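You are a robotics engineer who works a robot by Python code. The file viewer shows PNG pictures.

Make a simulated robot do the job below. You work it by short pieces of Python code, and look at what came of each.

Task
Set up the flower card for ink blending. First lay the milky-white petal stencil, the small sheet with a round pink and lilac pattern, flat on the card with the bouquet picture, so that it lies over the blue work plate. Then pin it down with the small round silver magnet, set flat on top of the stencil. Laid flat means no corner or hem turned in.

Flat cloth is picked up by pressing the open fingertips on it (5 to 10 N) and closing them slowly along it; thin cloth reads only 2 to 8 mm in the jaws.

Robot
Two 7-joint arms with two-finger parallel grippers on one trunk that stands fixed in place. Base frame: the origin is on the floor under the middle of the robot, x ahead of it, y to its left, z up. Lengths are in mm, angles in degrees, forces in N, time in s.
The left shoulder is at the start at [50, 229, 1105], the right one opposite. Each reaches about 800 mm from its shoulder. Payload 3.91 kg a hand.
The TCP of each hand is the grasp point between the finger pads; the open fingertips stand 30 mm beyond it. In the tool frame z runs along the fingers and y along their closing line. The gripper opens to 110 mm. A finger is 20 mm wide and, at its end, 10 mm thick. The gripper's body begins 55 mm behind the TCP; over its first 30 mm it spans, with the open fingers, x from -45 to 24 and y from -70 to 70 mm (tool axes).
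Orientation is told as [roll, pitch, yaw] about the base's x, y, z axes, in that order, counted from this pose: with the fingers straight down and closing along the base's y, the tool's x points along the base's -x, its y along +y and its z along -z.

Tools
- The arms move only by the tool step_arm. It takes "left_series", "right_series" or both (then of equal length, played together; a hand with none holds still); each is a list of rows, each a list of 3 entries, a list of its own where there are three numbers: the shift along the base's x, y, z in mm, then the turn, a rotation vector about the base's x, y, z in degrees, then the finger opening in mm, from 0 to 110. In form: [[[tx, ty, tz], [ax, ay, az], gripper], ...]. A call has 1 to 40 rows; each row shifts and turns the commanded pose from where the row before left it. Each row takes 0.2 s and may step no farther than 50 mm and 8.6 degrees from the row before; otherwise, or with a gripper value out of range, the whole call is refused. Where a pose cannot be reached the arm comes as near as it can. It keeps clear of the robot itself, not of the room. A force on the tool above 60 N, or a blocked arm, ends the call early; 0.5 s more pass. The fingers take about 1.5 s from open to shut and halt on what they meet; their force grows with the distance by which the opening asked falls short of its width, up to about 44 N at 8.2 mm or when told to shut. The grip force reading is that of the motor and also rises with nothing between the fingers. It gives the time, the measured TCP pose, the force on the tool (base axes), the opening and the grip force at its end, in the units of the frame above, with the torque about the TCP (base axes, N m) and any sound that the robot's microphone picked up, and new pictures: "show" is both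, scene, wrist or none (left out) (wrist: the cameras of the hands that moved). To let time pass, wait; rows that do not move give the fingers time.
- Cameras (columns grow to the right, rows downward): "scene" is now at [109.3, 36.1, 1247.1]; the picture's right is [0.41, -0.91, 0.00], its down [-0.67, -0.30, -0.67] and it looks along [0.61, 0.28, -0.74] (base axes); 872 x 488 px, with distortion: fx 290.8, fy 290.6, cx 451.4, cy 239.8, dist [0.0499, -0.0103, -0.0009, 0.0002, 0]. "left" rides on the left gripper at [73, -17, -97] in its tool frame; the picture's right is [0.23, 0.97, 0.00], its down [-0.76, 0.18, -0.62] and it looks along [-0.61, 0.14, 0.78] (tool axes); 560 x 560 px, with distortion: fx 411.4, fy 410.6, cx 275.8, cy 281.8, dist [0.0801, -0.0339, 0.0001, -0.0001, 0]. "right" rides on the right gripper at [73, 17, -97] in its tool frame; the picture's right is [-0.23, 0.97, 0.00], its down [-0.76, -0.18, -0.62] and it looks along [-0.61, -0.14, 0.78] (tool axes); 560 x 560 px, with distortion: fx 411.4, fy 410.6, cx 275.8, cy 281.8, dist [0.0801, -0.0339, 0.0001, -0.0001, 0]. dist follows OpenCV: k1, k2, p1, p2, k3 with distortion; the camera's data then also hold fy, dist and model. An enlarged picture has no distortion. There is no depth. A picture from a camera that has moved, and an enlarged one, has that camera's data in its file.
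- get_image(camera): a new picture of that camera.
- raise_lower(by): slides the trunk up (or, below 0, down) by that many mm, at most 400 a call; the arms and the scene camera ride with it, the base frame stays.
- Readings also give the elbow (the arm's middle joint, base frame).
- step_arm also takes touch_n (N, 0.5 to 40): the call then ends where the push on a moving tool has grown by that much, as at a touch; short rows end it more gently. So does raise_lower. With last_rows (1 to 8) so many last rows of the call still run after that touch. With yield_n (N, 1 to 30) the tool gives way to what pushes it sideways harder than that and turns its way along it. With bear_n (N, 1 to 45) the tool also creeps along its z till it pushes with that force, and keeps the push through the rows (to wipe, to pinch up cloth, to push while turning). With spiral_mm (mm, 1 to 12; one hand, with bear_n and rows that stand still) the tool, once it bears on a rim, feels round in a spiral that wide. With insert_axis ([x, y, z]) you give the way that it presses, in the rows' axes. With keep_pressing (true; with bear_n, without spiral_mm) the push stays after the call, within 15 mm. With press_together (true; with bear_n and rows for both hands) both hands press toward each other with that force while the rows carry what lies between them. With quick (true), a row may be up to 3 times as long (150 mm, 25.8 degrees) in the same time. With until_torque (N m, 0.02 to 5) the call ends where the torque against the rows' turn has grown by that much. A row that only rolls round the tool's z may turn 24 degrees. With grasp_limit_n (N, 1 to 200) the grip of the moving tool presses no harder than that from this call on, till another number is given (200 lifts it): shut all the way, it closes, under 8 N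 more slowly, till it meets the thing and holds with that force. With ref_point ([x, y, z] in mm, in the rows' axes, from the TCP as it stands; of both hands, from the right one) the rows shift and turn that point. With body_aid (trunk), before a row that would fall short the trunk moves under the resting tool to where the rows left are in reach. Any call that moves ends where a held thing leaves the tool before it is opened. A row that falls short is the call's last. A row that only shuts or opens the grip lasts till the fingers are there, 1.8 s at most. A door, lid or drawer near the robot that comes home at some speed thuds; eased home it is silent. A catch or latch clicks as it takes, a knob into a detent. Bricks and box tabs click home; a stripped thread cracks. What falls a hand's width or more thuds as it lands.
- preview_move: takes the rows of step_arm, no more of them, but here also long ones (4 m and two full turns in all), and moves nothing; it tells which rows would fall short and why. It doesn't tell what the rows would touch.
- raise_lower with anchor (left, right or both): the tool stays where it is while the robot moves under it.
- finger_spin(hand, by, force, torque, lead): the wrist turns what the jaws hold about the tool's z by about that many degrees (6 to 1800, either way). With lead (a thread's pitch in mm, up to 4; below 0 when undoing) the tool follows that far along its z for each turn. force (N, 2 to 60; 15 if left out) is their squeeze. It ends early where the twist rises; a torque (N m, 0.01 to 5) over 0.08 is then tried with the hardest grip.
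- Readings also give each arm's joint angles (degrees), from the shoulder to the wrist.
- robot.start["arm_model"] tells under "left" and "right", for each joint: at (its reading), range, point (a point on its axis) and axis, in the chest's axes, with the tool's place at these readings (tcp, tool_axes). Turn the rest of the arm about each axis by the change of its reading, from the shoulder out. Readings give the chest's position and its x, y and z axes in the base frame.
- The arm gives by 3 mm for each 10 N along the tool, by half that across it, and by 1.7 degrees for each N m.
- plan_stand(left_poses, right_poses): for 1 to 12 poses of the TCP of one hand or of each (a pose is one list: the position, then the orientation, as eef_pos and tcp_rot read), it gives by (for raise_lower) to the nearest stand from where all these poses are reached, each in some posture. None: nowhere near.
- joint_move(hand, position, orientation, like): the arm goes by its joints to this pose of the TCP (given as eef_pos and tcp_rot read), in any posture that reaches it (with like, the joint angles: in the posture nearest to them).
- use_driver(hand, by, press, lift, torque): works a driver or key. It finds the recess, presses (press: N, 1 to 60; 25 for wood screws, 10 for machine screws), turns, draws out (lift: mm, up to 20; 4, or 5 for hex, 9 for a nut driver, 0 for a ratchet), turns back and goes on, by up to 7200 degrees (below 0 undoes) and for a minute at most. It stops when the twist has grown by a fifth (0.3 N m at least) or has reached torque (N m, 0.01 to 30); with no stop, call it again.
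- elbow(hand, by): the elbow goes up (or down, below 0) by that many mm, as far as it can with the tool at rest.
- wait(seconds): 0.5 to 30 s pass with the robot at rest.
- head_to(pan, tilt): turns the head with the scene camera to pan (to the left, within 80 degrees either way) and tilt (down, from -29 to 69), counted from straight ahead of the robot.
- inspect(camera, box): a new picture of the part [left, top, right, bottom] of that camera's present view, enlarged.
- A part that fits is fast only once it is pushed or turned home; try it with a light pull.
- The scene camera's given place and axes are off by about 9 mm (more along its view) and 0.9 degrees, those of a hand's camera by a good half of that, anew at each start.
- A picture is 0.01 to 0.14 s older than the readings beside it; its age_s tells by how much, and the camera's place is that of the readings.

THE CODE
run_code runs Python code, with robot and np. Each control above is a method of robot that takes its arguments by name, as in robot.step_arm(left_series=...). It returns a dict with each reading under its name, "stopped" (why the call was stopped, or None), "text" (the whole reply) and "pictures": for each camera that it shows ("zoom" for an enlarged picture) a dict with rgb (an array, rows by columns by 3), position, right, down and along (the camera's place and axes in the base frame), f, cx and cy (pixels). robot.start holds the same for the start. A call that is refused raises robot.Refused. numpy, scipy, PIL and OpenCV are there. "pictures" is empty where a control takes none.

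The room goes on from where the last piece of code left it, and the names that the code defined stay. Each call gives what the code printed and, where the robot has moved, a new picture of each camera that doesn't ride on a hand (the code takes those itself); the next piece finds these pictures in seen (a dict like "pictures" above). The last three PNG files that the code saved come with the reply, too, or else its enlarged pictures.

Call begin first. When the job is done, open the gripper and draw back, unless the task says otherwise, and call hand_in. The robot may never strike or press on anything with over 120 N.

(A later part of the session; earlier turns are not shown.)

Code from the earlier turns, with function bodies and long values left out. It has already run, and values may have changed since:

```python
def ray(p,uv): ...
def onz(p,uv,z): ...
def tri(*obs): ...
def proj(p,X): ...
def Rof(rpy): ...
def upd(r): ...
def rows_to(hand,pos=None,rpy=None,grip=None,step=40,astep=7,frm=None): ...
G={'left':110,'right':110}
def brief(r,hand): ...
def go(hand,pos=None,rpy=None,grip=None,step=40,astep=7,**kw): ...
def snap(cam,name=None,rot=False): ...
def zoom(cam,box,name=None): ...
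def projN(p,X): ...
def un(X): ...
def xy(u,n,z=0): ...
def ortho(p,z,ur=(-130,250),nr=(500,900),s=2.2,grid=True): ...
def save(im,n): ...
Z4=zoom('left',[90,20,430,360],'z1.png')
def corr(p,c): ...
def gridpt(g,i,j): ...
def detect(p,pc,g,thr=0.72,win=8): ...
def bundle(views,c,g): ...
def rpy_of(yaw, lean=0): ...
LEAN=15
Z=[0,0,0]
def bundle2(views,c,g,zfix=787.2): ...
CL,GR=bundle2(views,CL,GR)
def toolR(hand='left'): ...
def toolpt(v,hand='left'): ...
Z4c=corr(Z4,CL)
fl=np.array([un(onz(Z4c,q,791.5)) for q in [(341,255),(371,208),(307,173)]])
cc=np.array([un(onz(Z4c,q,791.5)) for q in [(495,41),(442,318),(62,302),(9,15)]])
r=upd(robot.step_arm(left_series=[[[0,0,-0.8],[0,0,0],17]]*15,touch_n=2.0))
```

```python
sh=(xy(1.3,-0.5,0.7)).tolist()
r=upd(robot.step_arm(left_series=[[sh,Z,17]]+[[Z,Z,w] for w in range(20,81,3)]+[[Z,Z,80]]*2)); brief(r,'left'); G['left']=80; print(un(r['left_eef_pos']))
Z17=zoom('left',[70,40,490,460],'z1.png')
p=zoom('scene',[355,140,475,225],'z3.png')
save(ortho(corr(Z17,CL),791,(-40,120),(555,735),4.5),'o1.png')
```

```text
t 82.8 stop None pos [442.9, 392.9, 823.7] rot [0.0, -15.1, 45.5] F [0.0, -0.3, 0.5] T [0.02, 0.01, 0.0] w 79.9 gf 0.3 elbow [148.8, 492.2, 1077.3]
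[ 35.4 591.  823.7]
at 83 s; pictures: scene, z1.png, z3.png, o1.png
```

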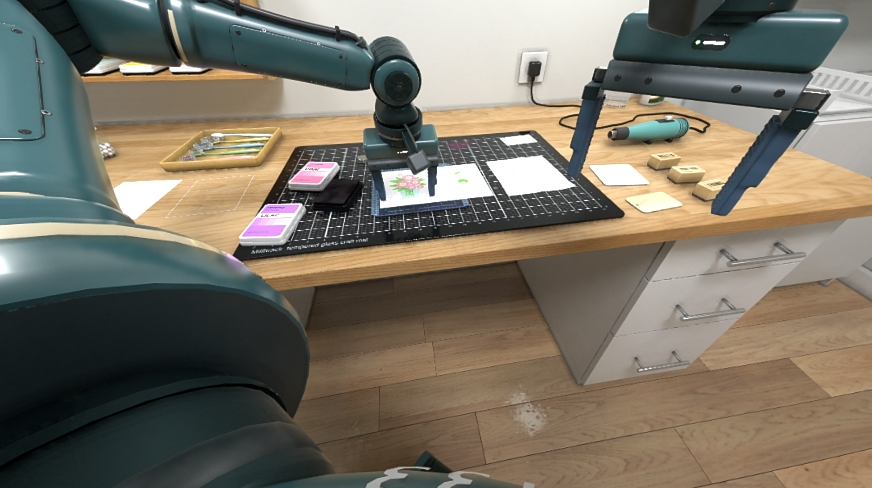

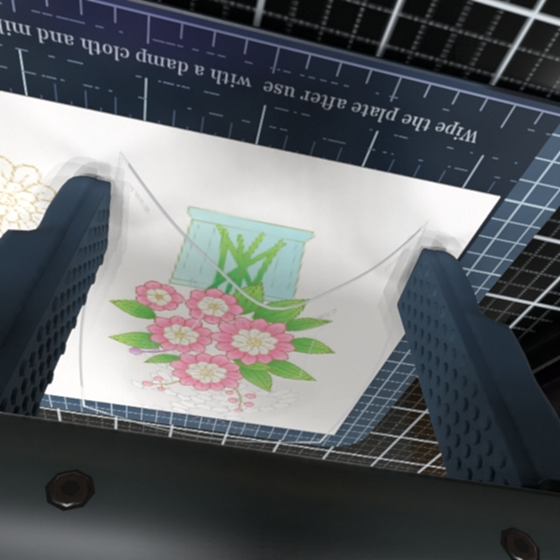

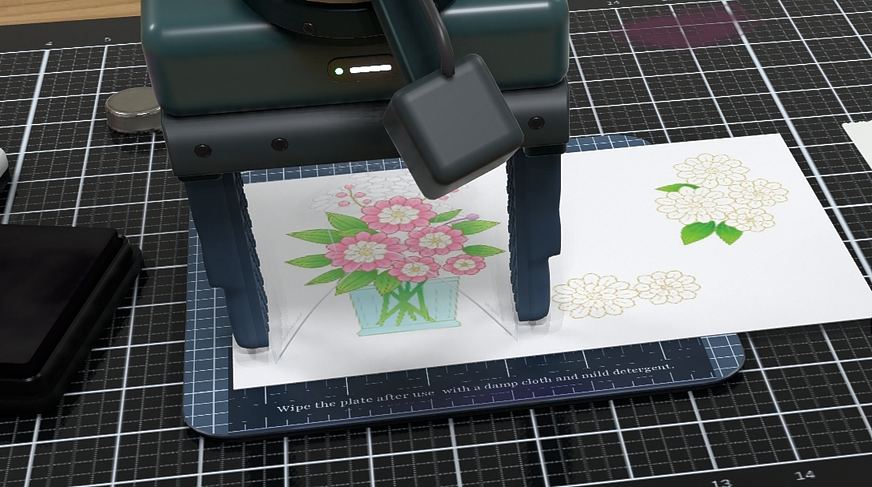

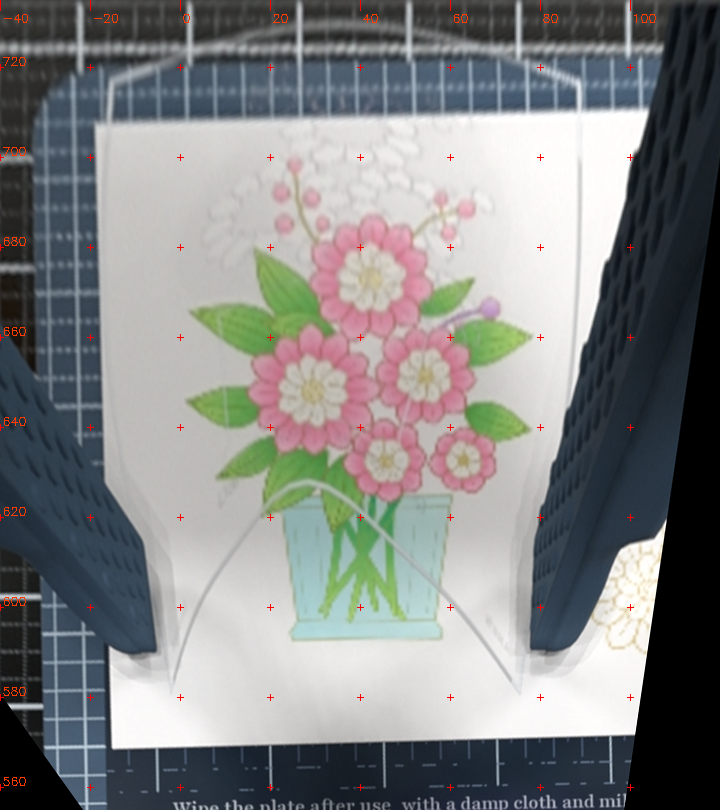

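```python
sh=(xy(4.5,-4,0.4)/4).tolist()
r=upd(robot.step_arm(left_series=[[sh,[0,0,0.25],80]]*4+[[Z,Z,80]])); brief(r,'left'); print(un(r['left_eef_pos']))
r=upd(robot.step_arm(left_series=[[Z,Z,w] for w in range(83,111,3)]+[[Z,Z,110]]*3)); brief(r,'left'); G['left']=110
Z18=zoom('left',[60,40,500,480],'z1.png')
p=zoom('scene',[355,140,475,225],'z3.png')
save(ortho(corr(Z18,CL),791,(-40,120),(555,735),4.5),'o1.png')
```

```text
t 83.9 stop None pos [442.5, 387.2, 824.3] rot [0.2, -15.2, 46.5] F [1.1, 1.5, -0.1] T [0.02, -0.01, 0.01] w 80.0 gf 0.6 elbow [153.7, 488.1, 1080.3]
[ 39.1 586.7 824.3]
t 86.9 stop None pos [442.4, 387.0, 823.9] rot [0.2, -15.2, 46.5] F [0.1, 0.1, 0.2] T [0.01, 0.03, 0.02] w 110.2 gf 0.1 elbow [153.7, 488.1, 1080.3]
at 87 s; pictures: scene, z1.png, z3.png, o1.png
```

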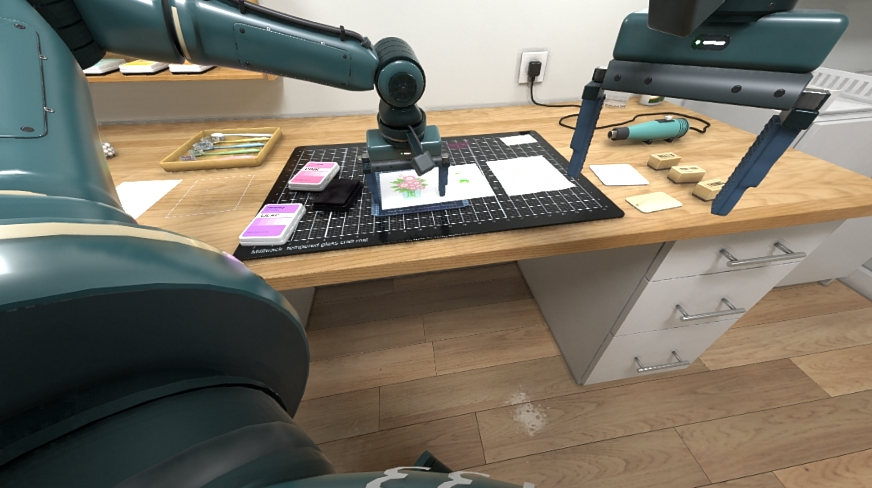

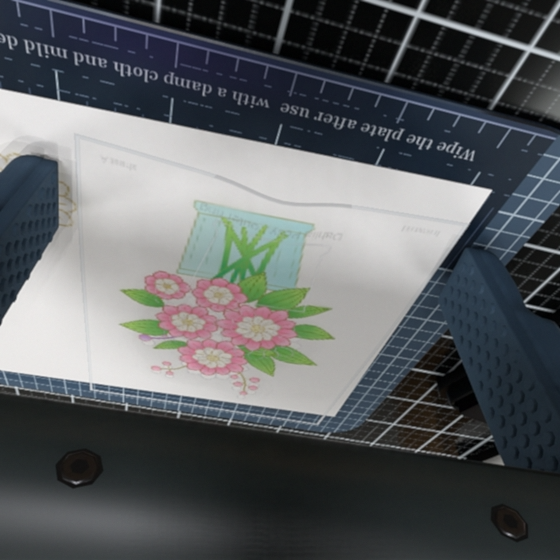

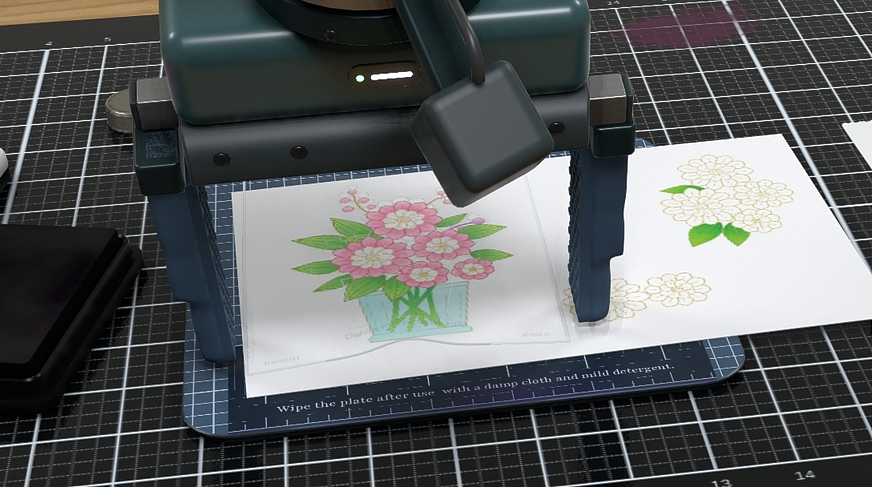

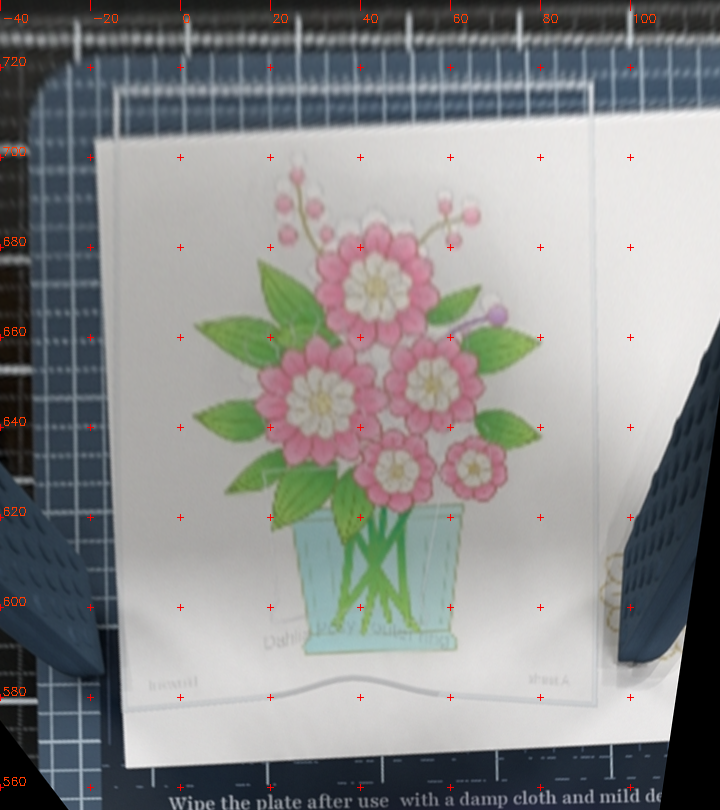

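```python
r=upd(robot.step_arm(left_series=[[[0,0,3],Z,110]]*5+[[[0,0,15],Z,110]]*3)); brief(r,'left')
r=go('left',xy(55,610,960),rpy_of(35,0),step=20)
L19=snap('left')
Z19=zoom('left',[70,20,430,380],'z1.png')
p=zoom('scene',[355,150,505,225],'z3.png')
save(ortho(corr(Z19,CL),791,(-50,130),(540,735),4.5),'o1.png')
```

```text
t 89.0 stop None pos [445.0, 387.5, 883.1] rot [0.2, -15.1, 46.5] F [0.4, -0.7, -0.4] T [0.02, 0.0, 0.01] w 110.2 gf 0.0 elbow [143.2, 483.3, 1099.8]
t 90.4 stop None pos [469.5, 391.1, 960.0] rot [-0.2, 0.3, 34.7] F [-0.1, 0.1, 0.1] T [0.03, 0.0, -0.01] w 110.2 gf 0.1 elbow [177.9, 454.2, 1115.2]
at 90 s; pictures: scene, z1.png, z3.png, o1.png
```

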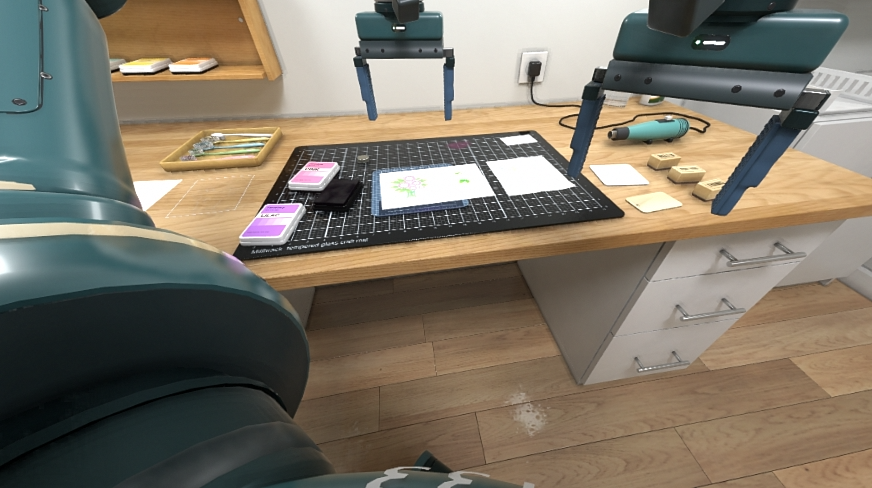

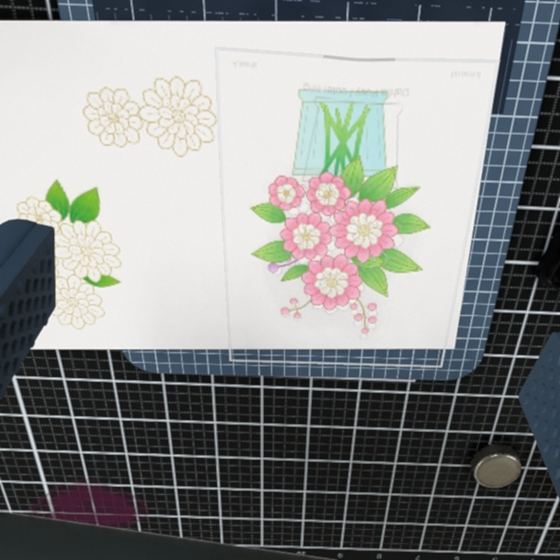

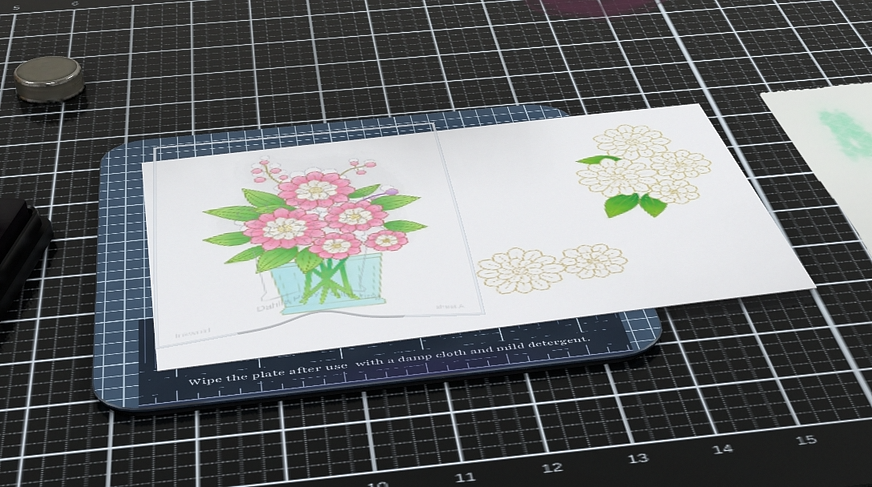

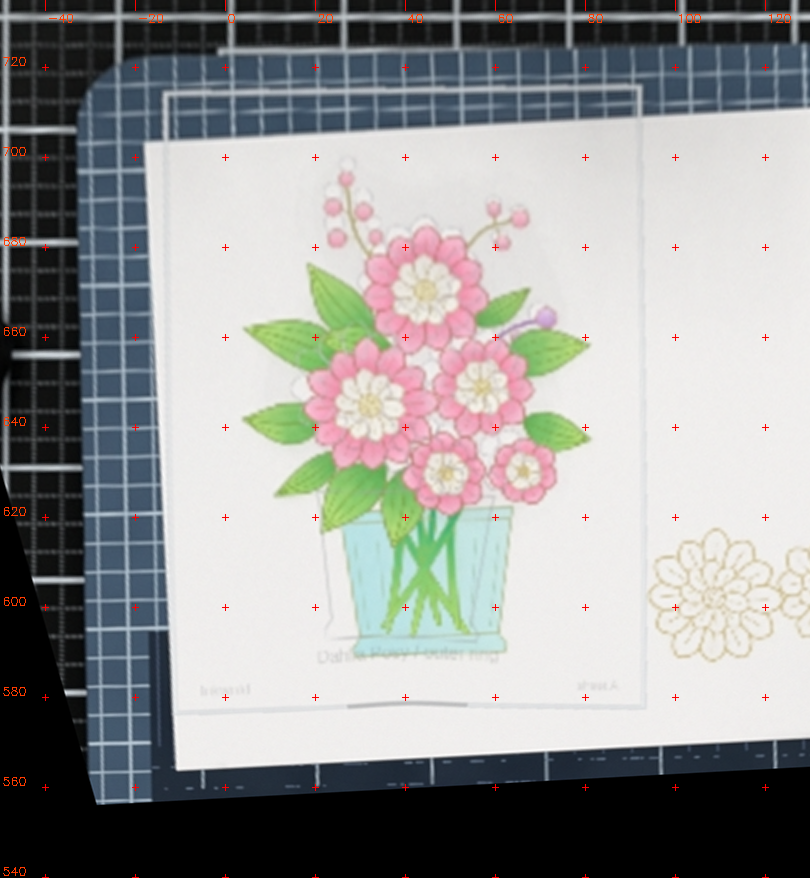

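```python
r=go('left',xy(40,586,870),rpy_of(45,0),grip=4,step=20)
r=go('left',xy(40,586,832),rpy_of(45,0),step=8); print(un(r['left_eef_pos']))
r=upd(robot.step_arm(left_series=[[[0,0,-0.8],[0,0,0],4]]*20,touch_n=3.0)); brief(r,'left'); print(un(r['left_eef_pos']))
p=zoom('scene',[365,165,465,220],'z1.png')
r=upd(robot.step_arm(left_series=[[Z,Z,4]]*8,bear_n=7)); brief(r,'left')
r=upd(robot.step_arm(left_series=[[[0,0,1.5],Z,4]]*6+[[[0,0,10],Z,4]]*4)); brief(r,'left')
p=zoom('scene',[365,165,465,220],'z2.png')
```

```text
t 91.8 stop None pos [440.7, 386.5, 869.9] rot [-0.1, 0.2, 45.4] F [-0.6, -0.5, 0.0] T [-0.03, -0.01, -0.01] w 3.3 gf 0.0 elbow [160.1, 481.2, 1089.4]
t 93.4 stop None pos [444.3, 386.3, 832.6] rot [0.1, -0.3, 44.7] F [-0.3, 0.2, 0.2] T [0.0, 0.0, 0.01] w 3.3 gf 0.1 elbow [166.4, 484.5, 1080.9]
[ 41.  587.3 832.6]
t 97.3 stop stopped in row 17 (left hand): the force on the tool changed by as much as was asked; the commanded pose now lies on the row's line, as far along as the tool got pos [444.0, 387.4, 821.8] rot [0.0, -0.3, 44.7] F [0.7, 0.8, 1.1] T [-0.01, 0.01, 0.04] w 3.3 gf 0.0 elbow [167.3, 484.7, 1075.0]
[ 40.  587.9 821.8]
t 99.1 stop None pos [444.1, 387.4, 821.5] rot [0.1, -0.4, 44.7] F [-1.8, 0.8, 6.4] T [0.02, 0.08, -0.01] w 3.3 gf 0.0 elbow [167.4, 485.7, 1073.5]
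t 101.5 stop None pos [442.4, 386.5, 866.1] rot [0.0, -0.3, 44.7] F [-0.2, 0.5, -0.1] T [0.0, 0.02, -0.01] w 3.3 gf 0.1 elbow [159.1, 478.9, 1089.8]
at 101 s; pictures: scene, z1.png, z2.png
```

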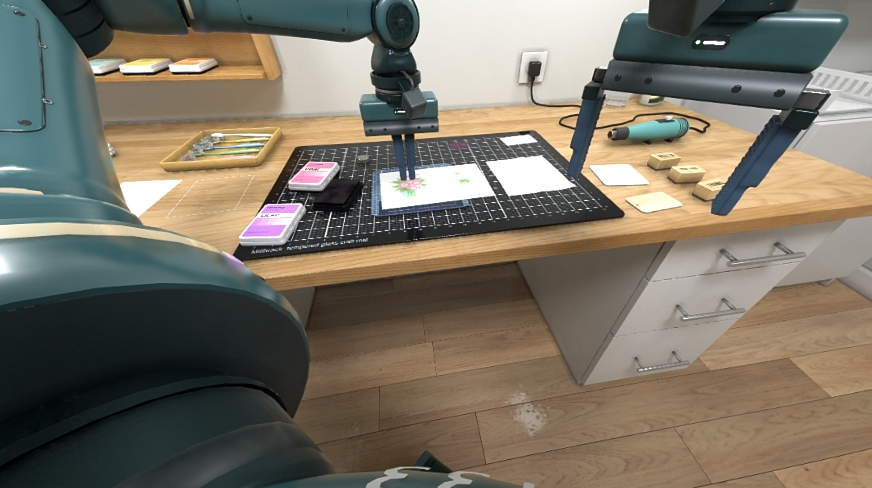

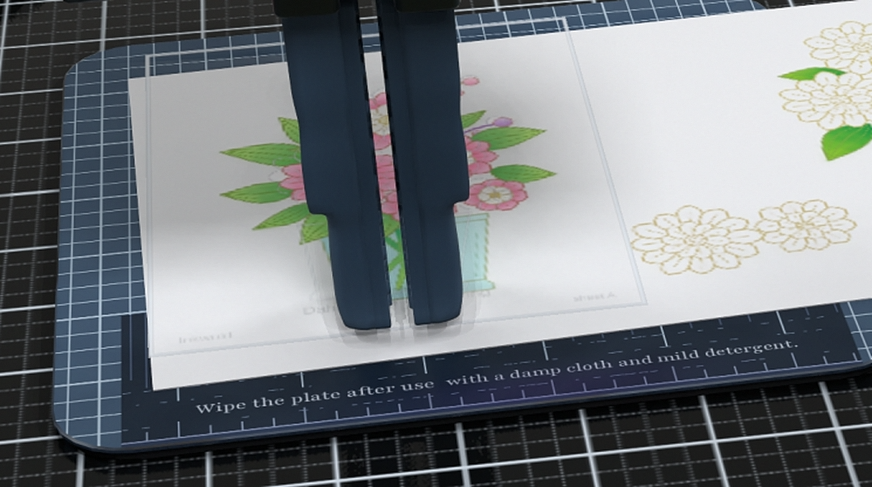

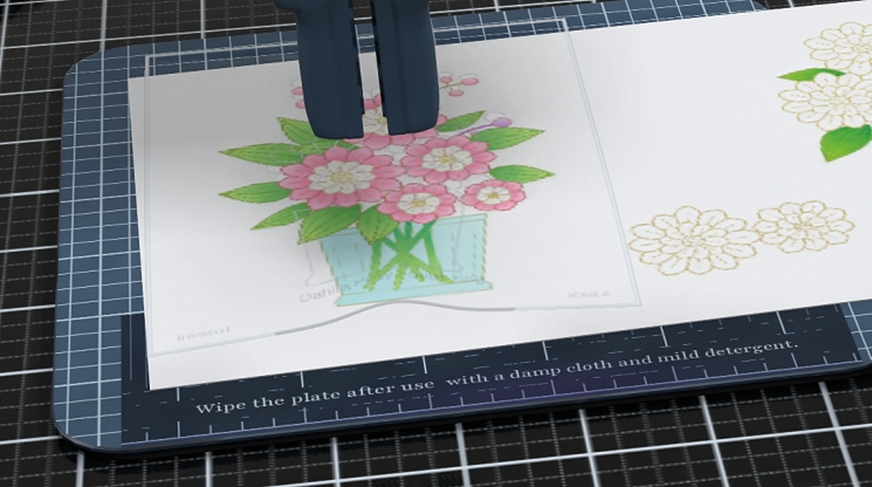

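```python
for lean in (0,5,10):
    print(lean,robot.preview_move(left_series=rows_to('left',xy(-56,778,818),rpy_of(45,lean)))['text'][:200])
r=go('left',xy(20,640,890),rpy_of(45,3),grip=50,step=20)
r=go('left',xy(-56,755,880),rpy_of(45,6),step=20); print(r['left_joint angles'])
L20=snap('left','l20.png')
q=proj(corr(L20,CL),xy(-56,778,793)); print(q)
Z20=zoom('left',[q[0]-70,q[1]-70,q[0]+70,q[1]+70],'z1.png')
save(ortho(corr(Z20,CL),797,(-90,-20),(745,815),9),'o1.png')
```

```text
0 every row is in reach
5 every row is in reach
10 every row is in reach
t 102.6 stop None pos [467.4, 439.1, 892.0] rot [0.0, -2.6, 45.2] F [-0.7, -0.7, 0.3] T [-0.04, 0.0, -0.02] w 49.8 gf 0.0 elbow [167.0, 474.8, 1090.2]
t 104.5 stop None pos [497.0, 572.4, 879.9] rot [0.2, -6.2, 45.1] F [0.9, -0.4, -0.4] T [0.0, 0.02, 0.02] w 49.8 gf 0.0 elbow [192.1, 476.0, 1065.9]
[-44.6, 124.9, 31.2, 56.1, 116.7, -83.7, 33.1]
[270.2 189.1]
at 104 s; pictures: scene, l20.png, z1.png, o1.png
```

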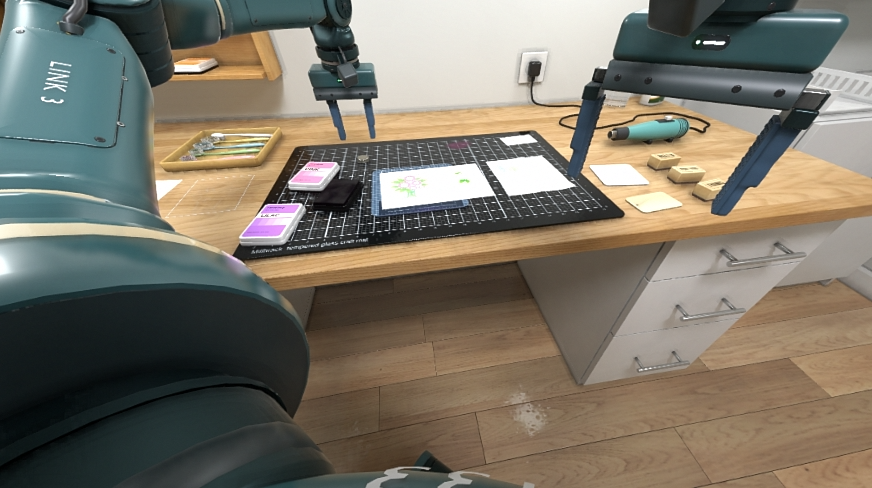

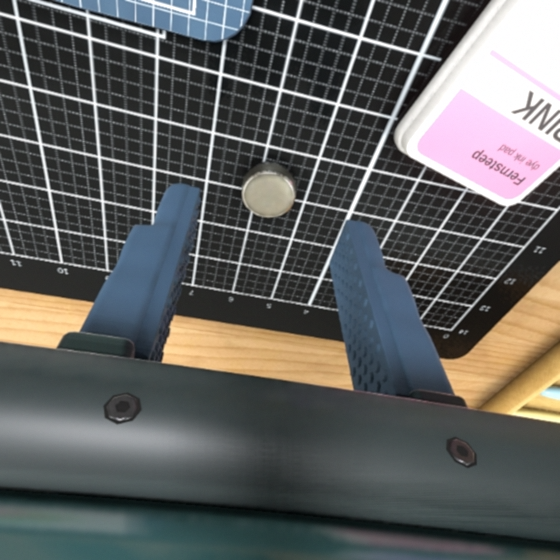

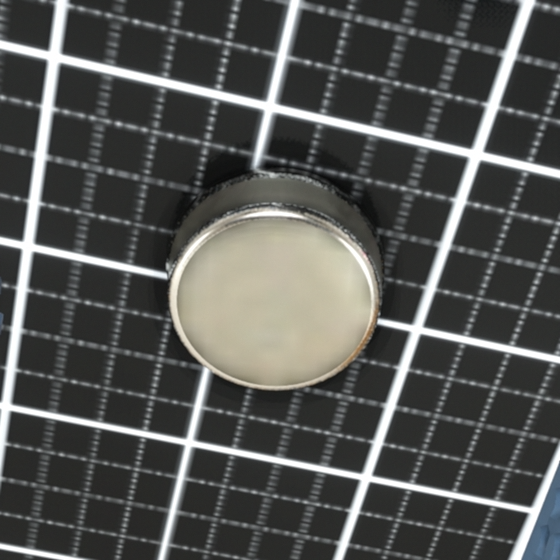

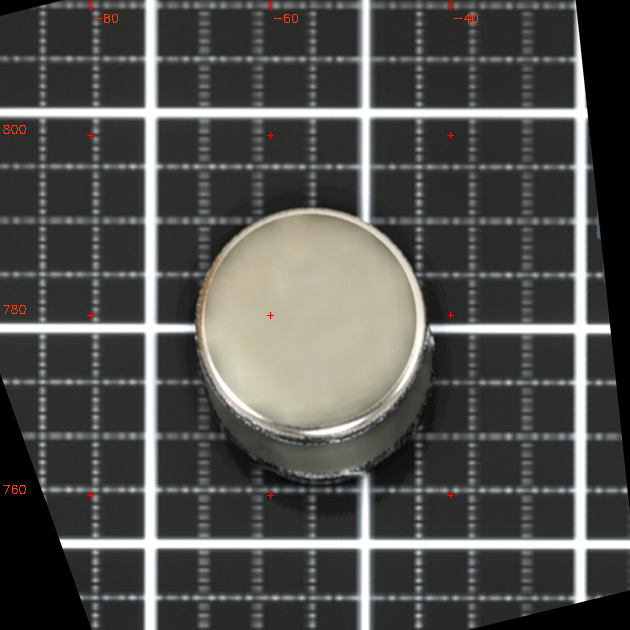

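```python
r=go('left',xy(-56,777.5,845),rpy_of(45,3),step=10); print(un(r['left_eef_pos']))
r=go('left',xy(-56,777.5,828),rpy_of(45,3),step=5); print(un(r['left_eef_pos']),r['left_joint angles'])
r=go('left',xy(-56,777.5,820),rpy_of(45,3),step=1.5,touch_n=3); print(un(r['left_eef_pos']),r['left_joint angles'])
p=zoom('left',[130,120,400,390],'z1.png')
p=zoom('scene',[325,135,405,180],'z2.png')
```

```text
t 106.0 stop None pos [507.5, 590.6, 844.5] rot [-0.3, -3.2, 45.2] F [0.9, -0.6, 0.2] T [0.0, -0.01, 0.02] w 49.8 gf 0.0 elbow [223.2, 468.0, 1040.3]
[-58.8 776.5 844.5]
t 107.1 stop None pos [512.1, 587.8, 828.8] rot [0.3, -2.9, 44.8] F [0.6, -0.1, 0.5] T [0.02, 0.01, 0.0] w 49.8 gf 0.0 elbow [228.2, 467.5, 1032.9]
[-53.5 777.7 828.8] [-58.1, 127.7, 34.3, 44.4, 122.6, -82.0, 25.9]
t 108.8 stop None pos [508.6, 590.3, 816.9] rot [0.3, -2.9, 44.8] F [0.7, 0.0, 0.5] T [0.01, -0.02, -0.02] w 49.8 gf 0.1 elbow [227.4, 469.7, 1032.3]
[-57.8 777.  816.9] [-58.4, 126.8, 34.1, 45.6, 122.3, -80.8, 26.2]
at 109 s; pictures: scene, z1.png, z2.png
```

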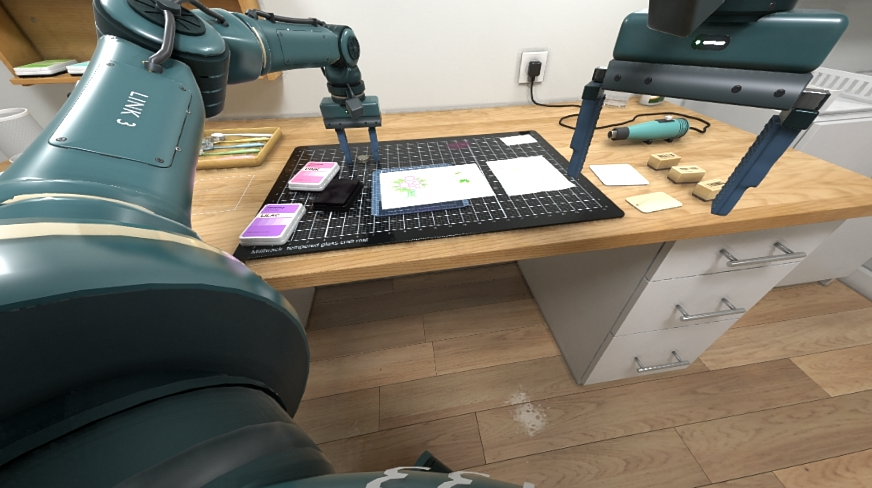

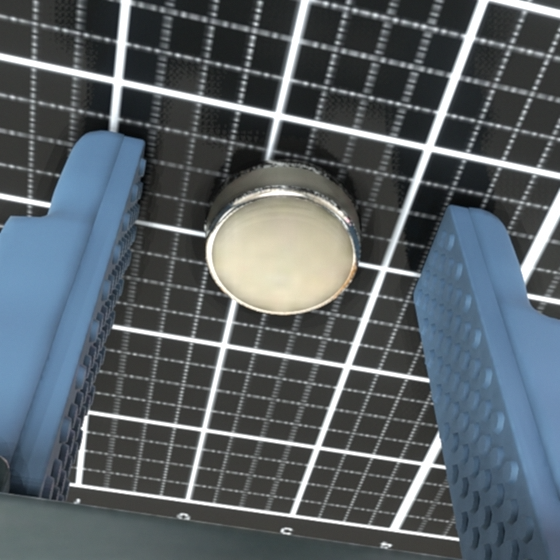

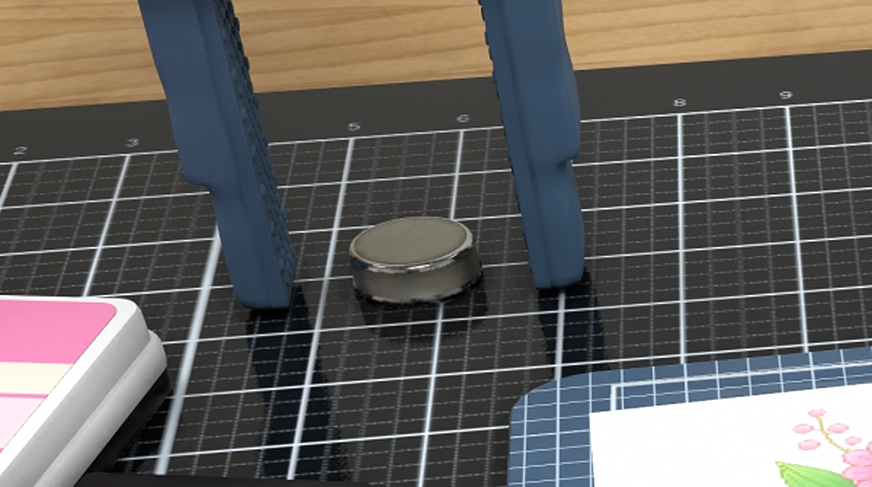

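```python
r=upd(robot.step_arm(left_series=[[(xy(0.5,0,1.0)).tolist(),Z,50]]*2+[[Z,Z,50]])); brief(r,'left'); print(un(r['left_eef_pos']))
r=upd(robot.step_arm(left_series=[[Z,Z,w] for w in (44,38,33,29,25,21,15,15)],grasp_limit_n=18)); brief(r,'left'); G['left']=15
gz=r['left_eef_pos'][2]; print(un(r['left_eef_pos']))
p=zoom('left',[170,140,370,340],'z1.png')
r=upd(robot.step_arm(left_series=[[[0,0,2],Z,15]]*4+[[[0,0,8],Z,15]]*6)); brief(r,'left')
p=zoom('left',[170,140,370,340],'z2.png')
p=zoom('scene',[315,110,415,175],'z3.png')
```

```text
t 109.5 stop None pos [510.2, 589.2, 820.9] rot [0.3, -2.9, 44.8] F [0.0, 0.1, 1.0] T [0.0, 0.03, -0.01] w 49.8 gf 0.1 elbow [224.0, 468.9, 1031.3]
[-55.9 777.4 820.9]
t 112.1 stop None pos [510.1, 589.3, 820.8] rot [-0.1, -2.9, 44.8] F [-0.1, -0.1, -0.4] T [0.01, 0.02, -0.03] w 26.0 gf 15.3 elbow [226.7, 473.4, 1032.8]
[-56.  777.4 820.8]
t 114.5 stop None pos [509.3, 589.1, 877.3] rot [-0.1, -2.9, 44.8] F [-0.4, 0.0, -0.6] T [0.0, 0.0, 0.01] w 26.0 gf 14.7 elbow [229.3, 459.3, 1048.8]
at 115 s; pictures: scene, z1.png, z2.png, z3.png
```

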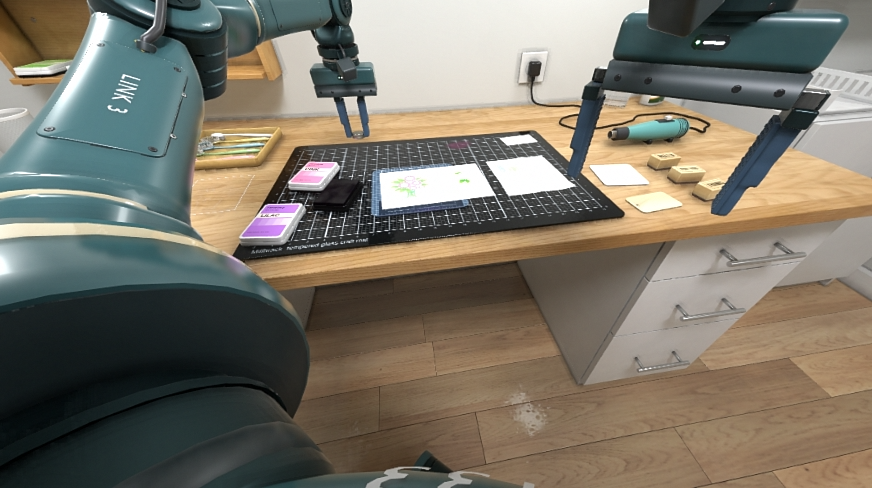

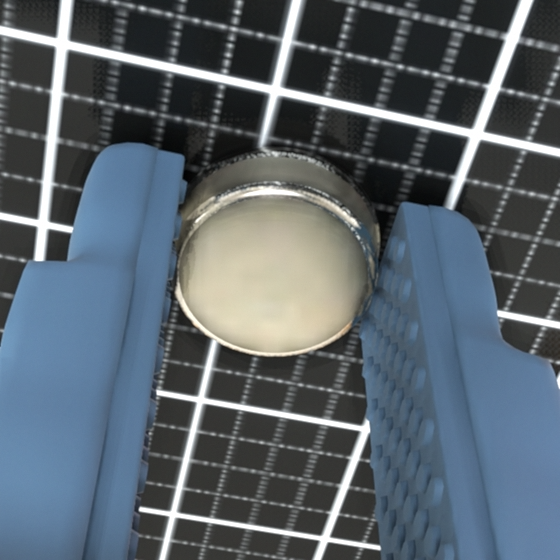

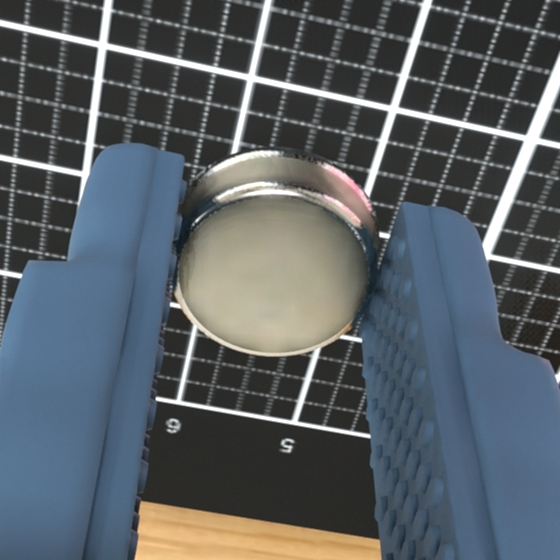

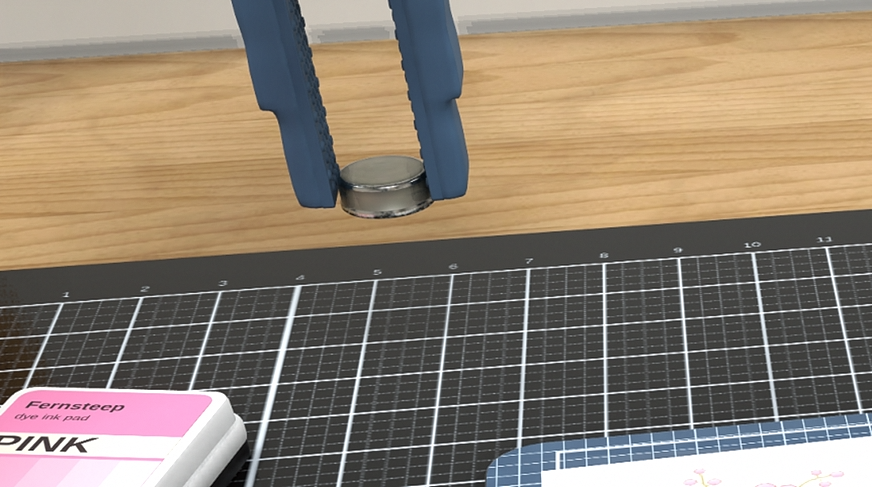

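```python
r=go('left',xy(39,593,875),rpy_of(44.8,3),step=14); print(un(r['left_eef_pos']))
r=go('left',xy(39,593,845),rpy_of(44.8,3),step=6); print(un(r['left_eef_pos']))
Z21=zoom('left',[60,20,480,440],'z1.png')
save(ortho(corr(Z21,CL),791,(-40,120),(555,735),4.5),'o1.png')
p=zoom('scene',[365,160,465,220],'z2.png')
```

```text
t 118.0 stop None pos [445.1, 391.3, 872.6] rot [-0.1, -2.9, 44.9] F [0.4, -0.3, -0.7] T [-0.02, 0.03, 0.02] w 26.0 gf 15.3 elbow [155.5, 481.7, 1092.6]
[ 38.  591.4 872.6]
t 119.3 stop None pos [449.3, 392.4, 846.6] rot [-0.1, -2.9, 44.8] F [0.0, 0.5, 0.2] T [-0.02, -0.01, -0.03] w 26.0 gf 15.0 elbow [160.3, 481.1, 1083.8]
[ 40.2 595.2 846.6]
at 119 s; pictures: scene, z1.png, o1.png, z2.png
```

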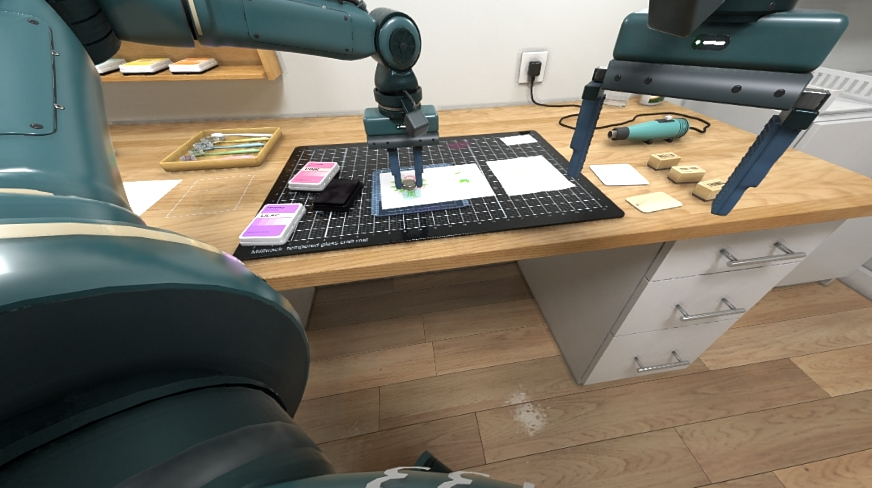

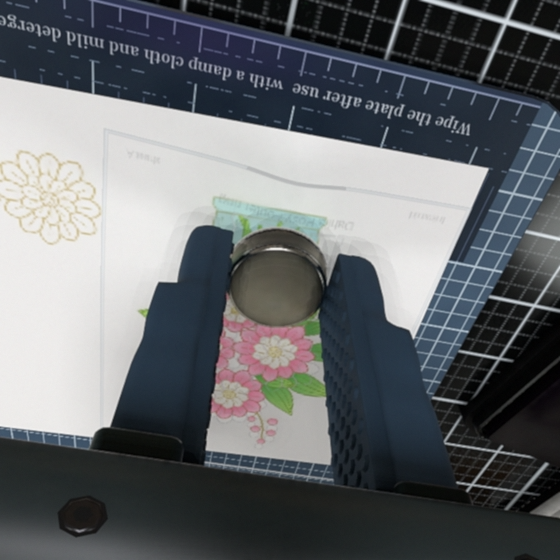

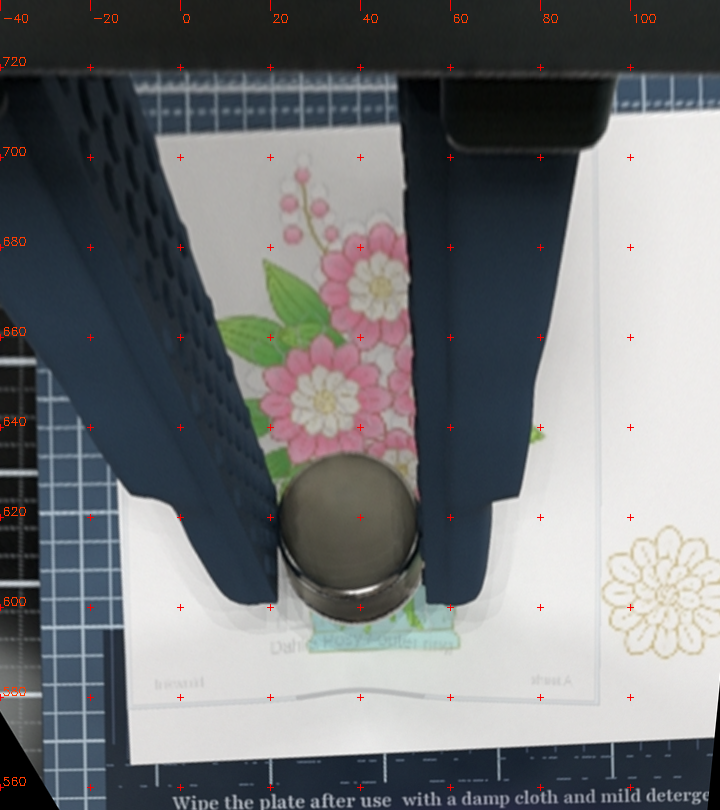

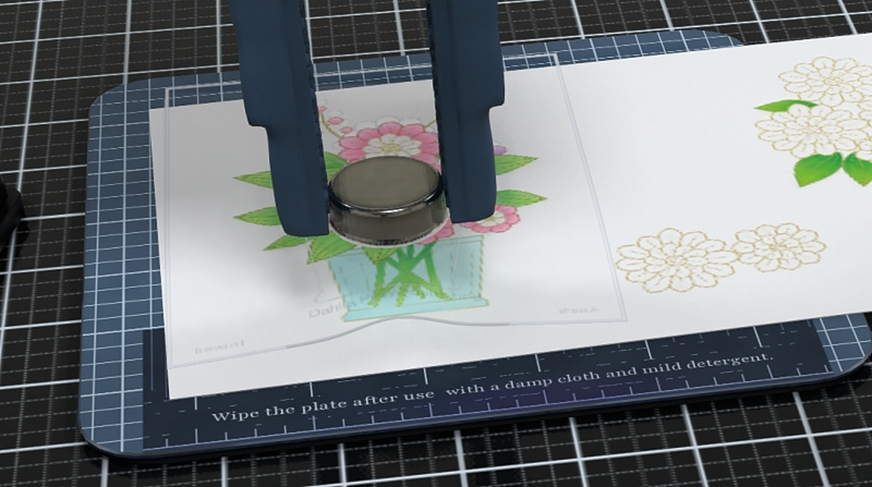

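```python
r=upd(robot.step_arm(left_series=[[[0,0,-3],Z,15]]*4+[[Z,Z,15]]*2)); brief(r,'left'); print(un(r['left_eef_pos']))
r=upd(robot.step_arm(left_series=[[[0,0,-0.7],Z,15]]*22,touch_n=3.0)); brief(r,'left'); print(un(r['left_eef_pos']))
r=upd(robot.wait(seconds=0.5)); brief(r,'left')
p=zoom('left',[130,100,410,380],'z1.png')
p=zoom('scene',[365,160,465,220],'z2.png')
```

```text
t 120.8 stop None pos [448.8, 392.5, 833.8] rot [-0.1, -2.9, 44.8] F [0.5, -0.7, 0.1] T [-0.04, -0.01, 0.03] w 26.0 gf 15.2 elbow [162.9, 486.3, 1080.4]
[ 39.8 594.9 833.8]
t 125.0 stop stopped in row 18 (left hand): the force on the tool changed by as much as was asked; the commanded pose now lies on the row's line, as far along as the tool got pos [448.8, 392.9, 824.1] rot [-0.1, -2.9, 44.8] F [-0.2, -1.1, 1.2] T [0.03, 0.01, 0.02] w 26.0 gf 15.4 elbow [164.8, 486.5, 1079.2]
[ 39.5 595.2 824.1]
t 125.5 stop None pos [448.8, 392.9, 824.1] rot [-0.1, -3.0, 44.9] F [-0.2, 0.2, 2.0] T [-0.03, -0.03, -0.02] w 26.0 gf 15.2 elbow [165.6, 483.9, 1079.2]
at 125 s; pictures: scene, z1.png, z2.png
```

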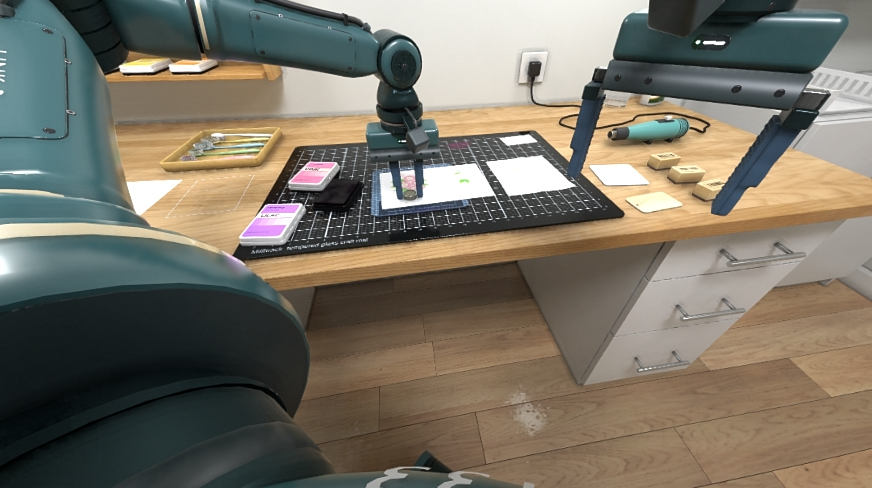

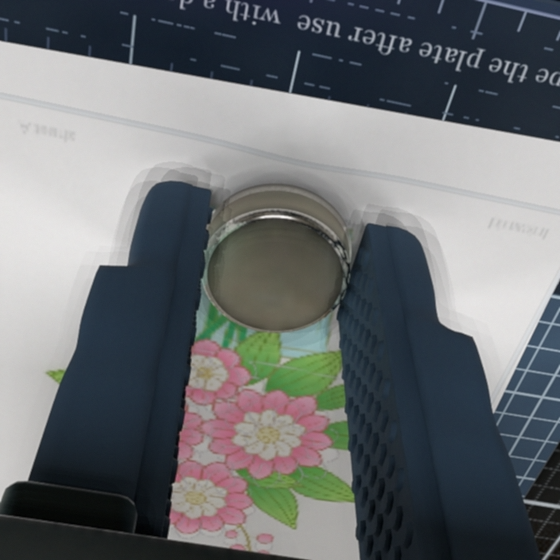

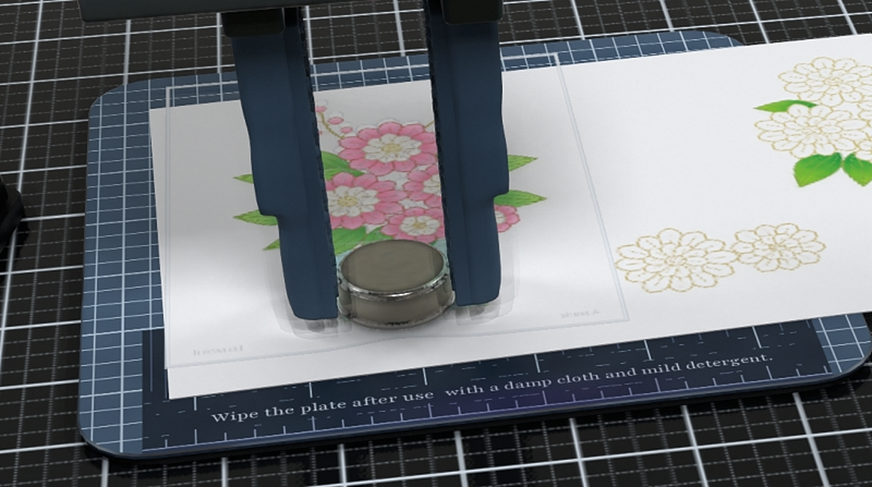

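```python
r=upd(robot.step_arm(left_series=[[Z,Z,w] for w in (26,30,34,38,42,46,50,50)])); brief(r,'left'); G['left']=50
r=upd(robot.step_arm(left_series=[[[0,0,3],Z,50]]*5+[[[0,0,15],Z,50]]*3)); brief(r,'left')
r=go('left',xy(55,590,950),rpy_of(35,0),grip=110,step=20)
r=upd(robot.wait(seconds=3))
Z22=zoom('left',[110,20,450,360],'z1.png')
p=zoom('scene',[365,160,465,220],'z2.png')
save(ortho(corr(Z22,CL),791,(-50,130),(540,735),4.5),'o1.png')
```

```text
t 127.4 stop None pos [448.8, 392.7, 823.9] rot [0.2, -3.4, 44.9] F [-0.3, -0.7, 0.9] T [0.0, -0.01, 0.0] w 50.4 gf 0.1 elbow [162.9, 484.8, 1078.6]
t 129.5 stop None pos [448.9, 391.7, 884.1] rot [0.2, -3.4, 44.8] F [-0.5, 0.2, 0.3] T [0.0, 0.03, 0.01] w 50.4 gf 0.0 elbow [155.1, 476.9, 1096.5]
t 130.9 stop None pos [455.2, 378.5, 949.4] rot [0.0, 0.2, 35.2] F [0.4, 1.1, -0.3] T [-0.04, 0.01, 0.01] w 109.7 gf 0.2 elbow [167.3, 457.3, 1119.0]
at 134 s; pictures: scene, z1.png, z2.png, o1.png
```

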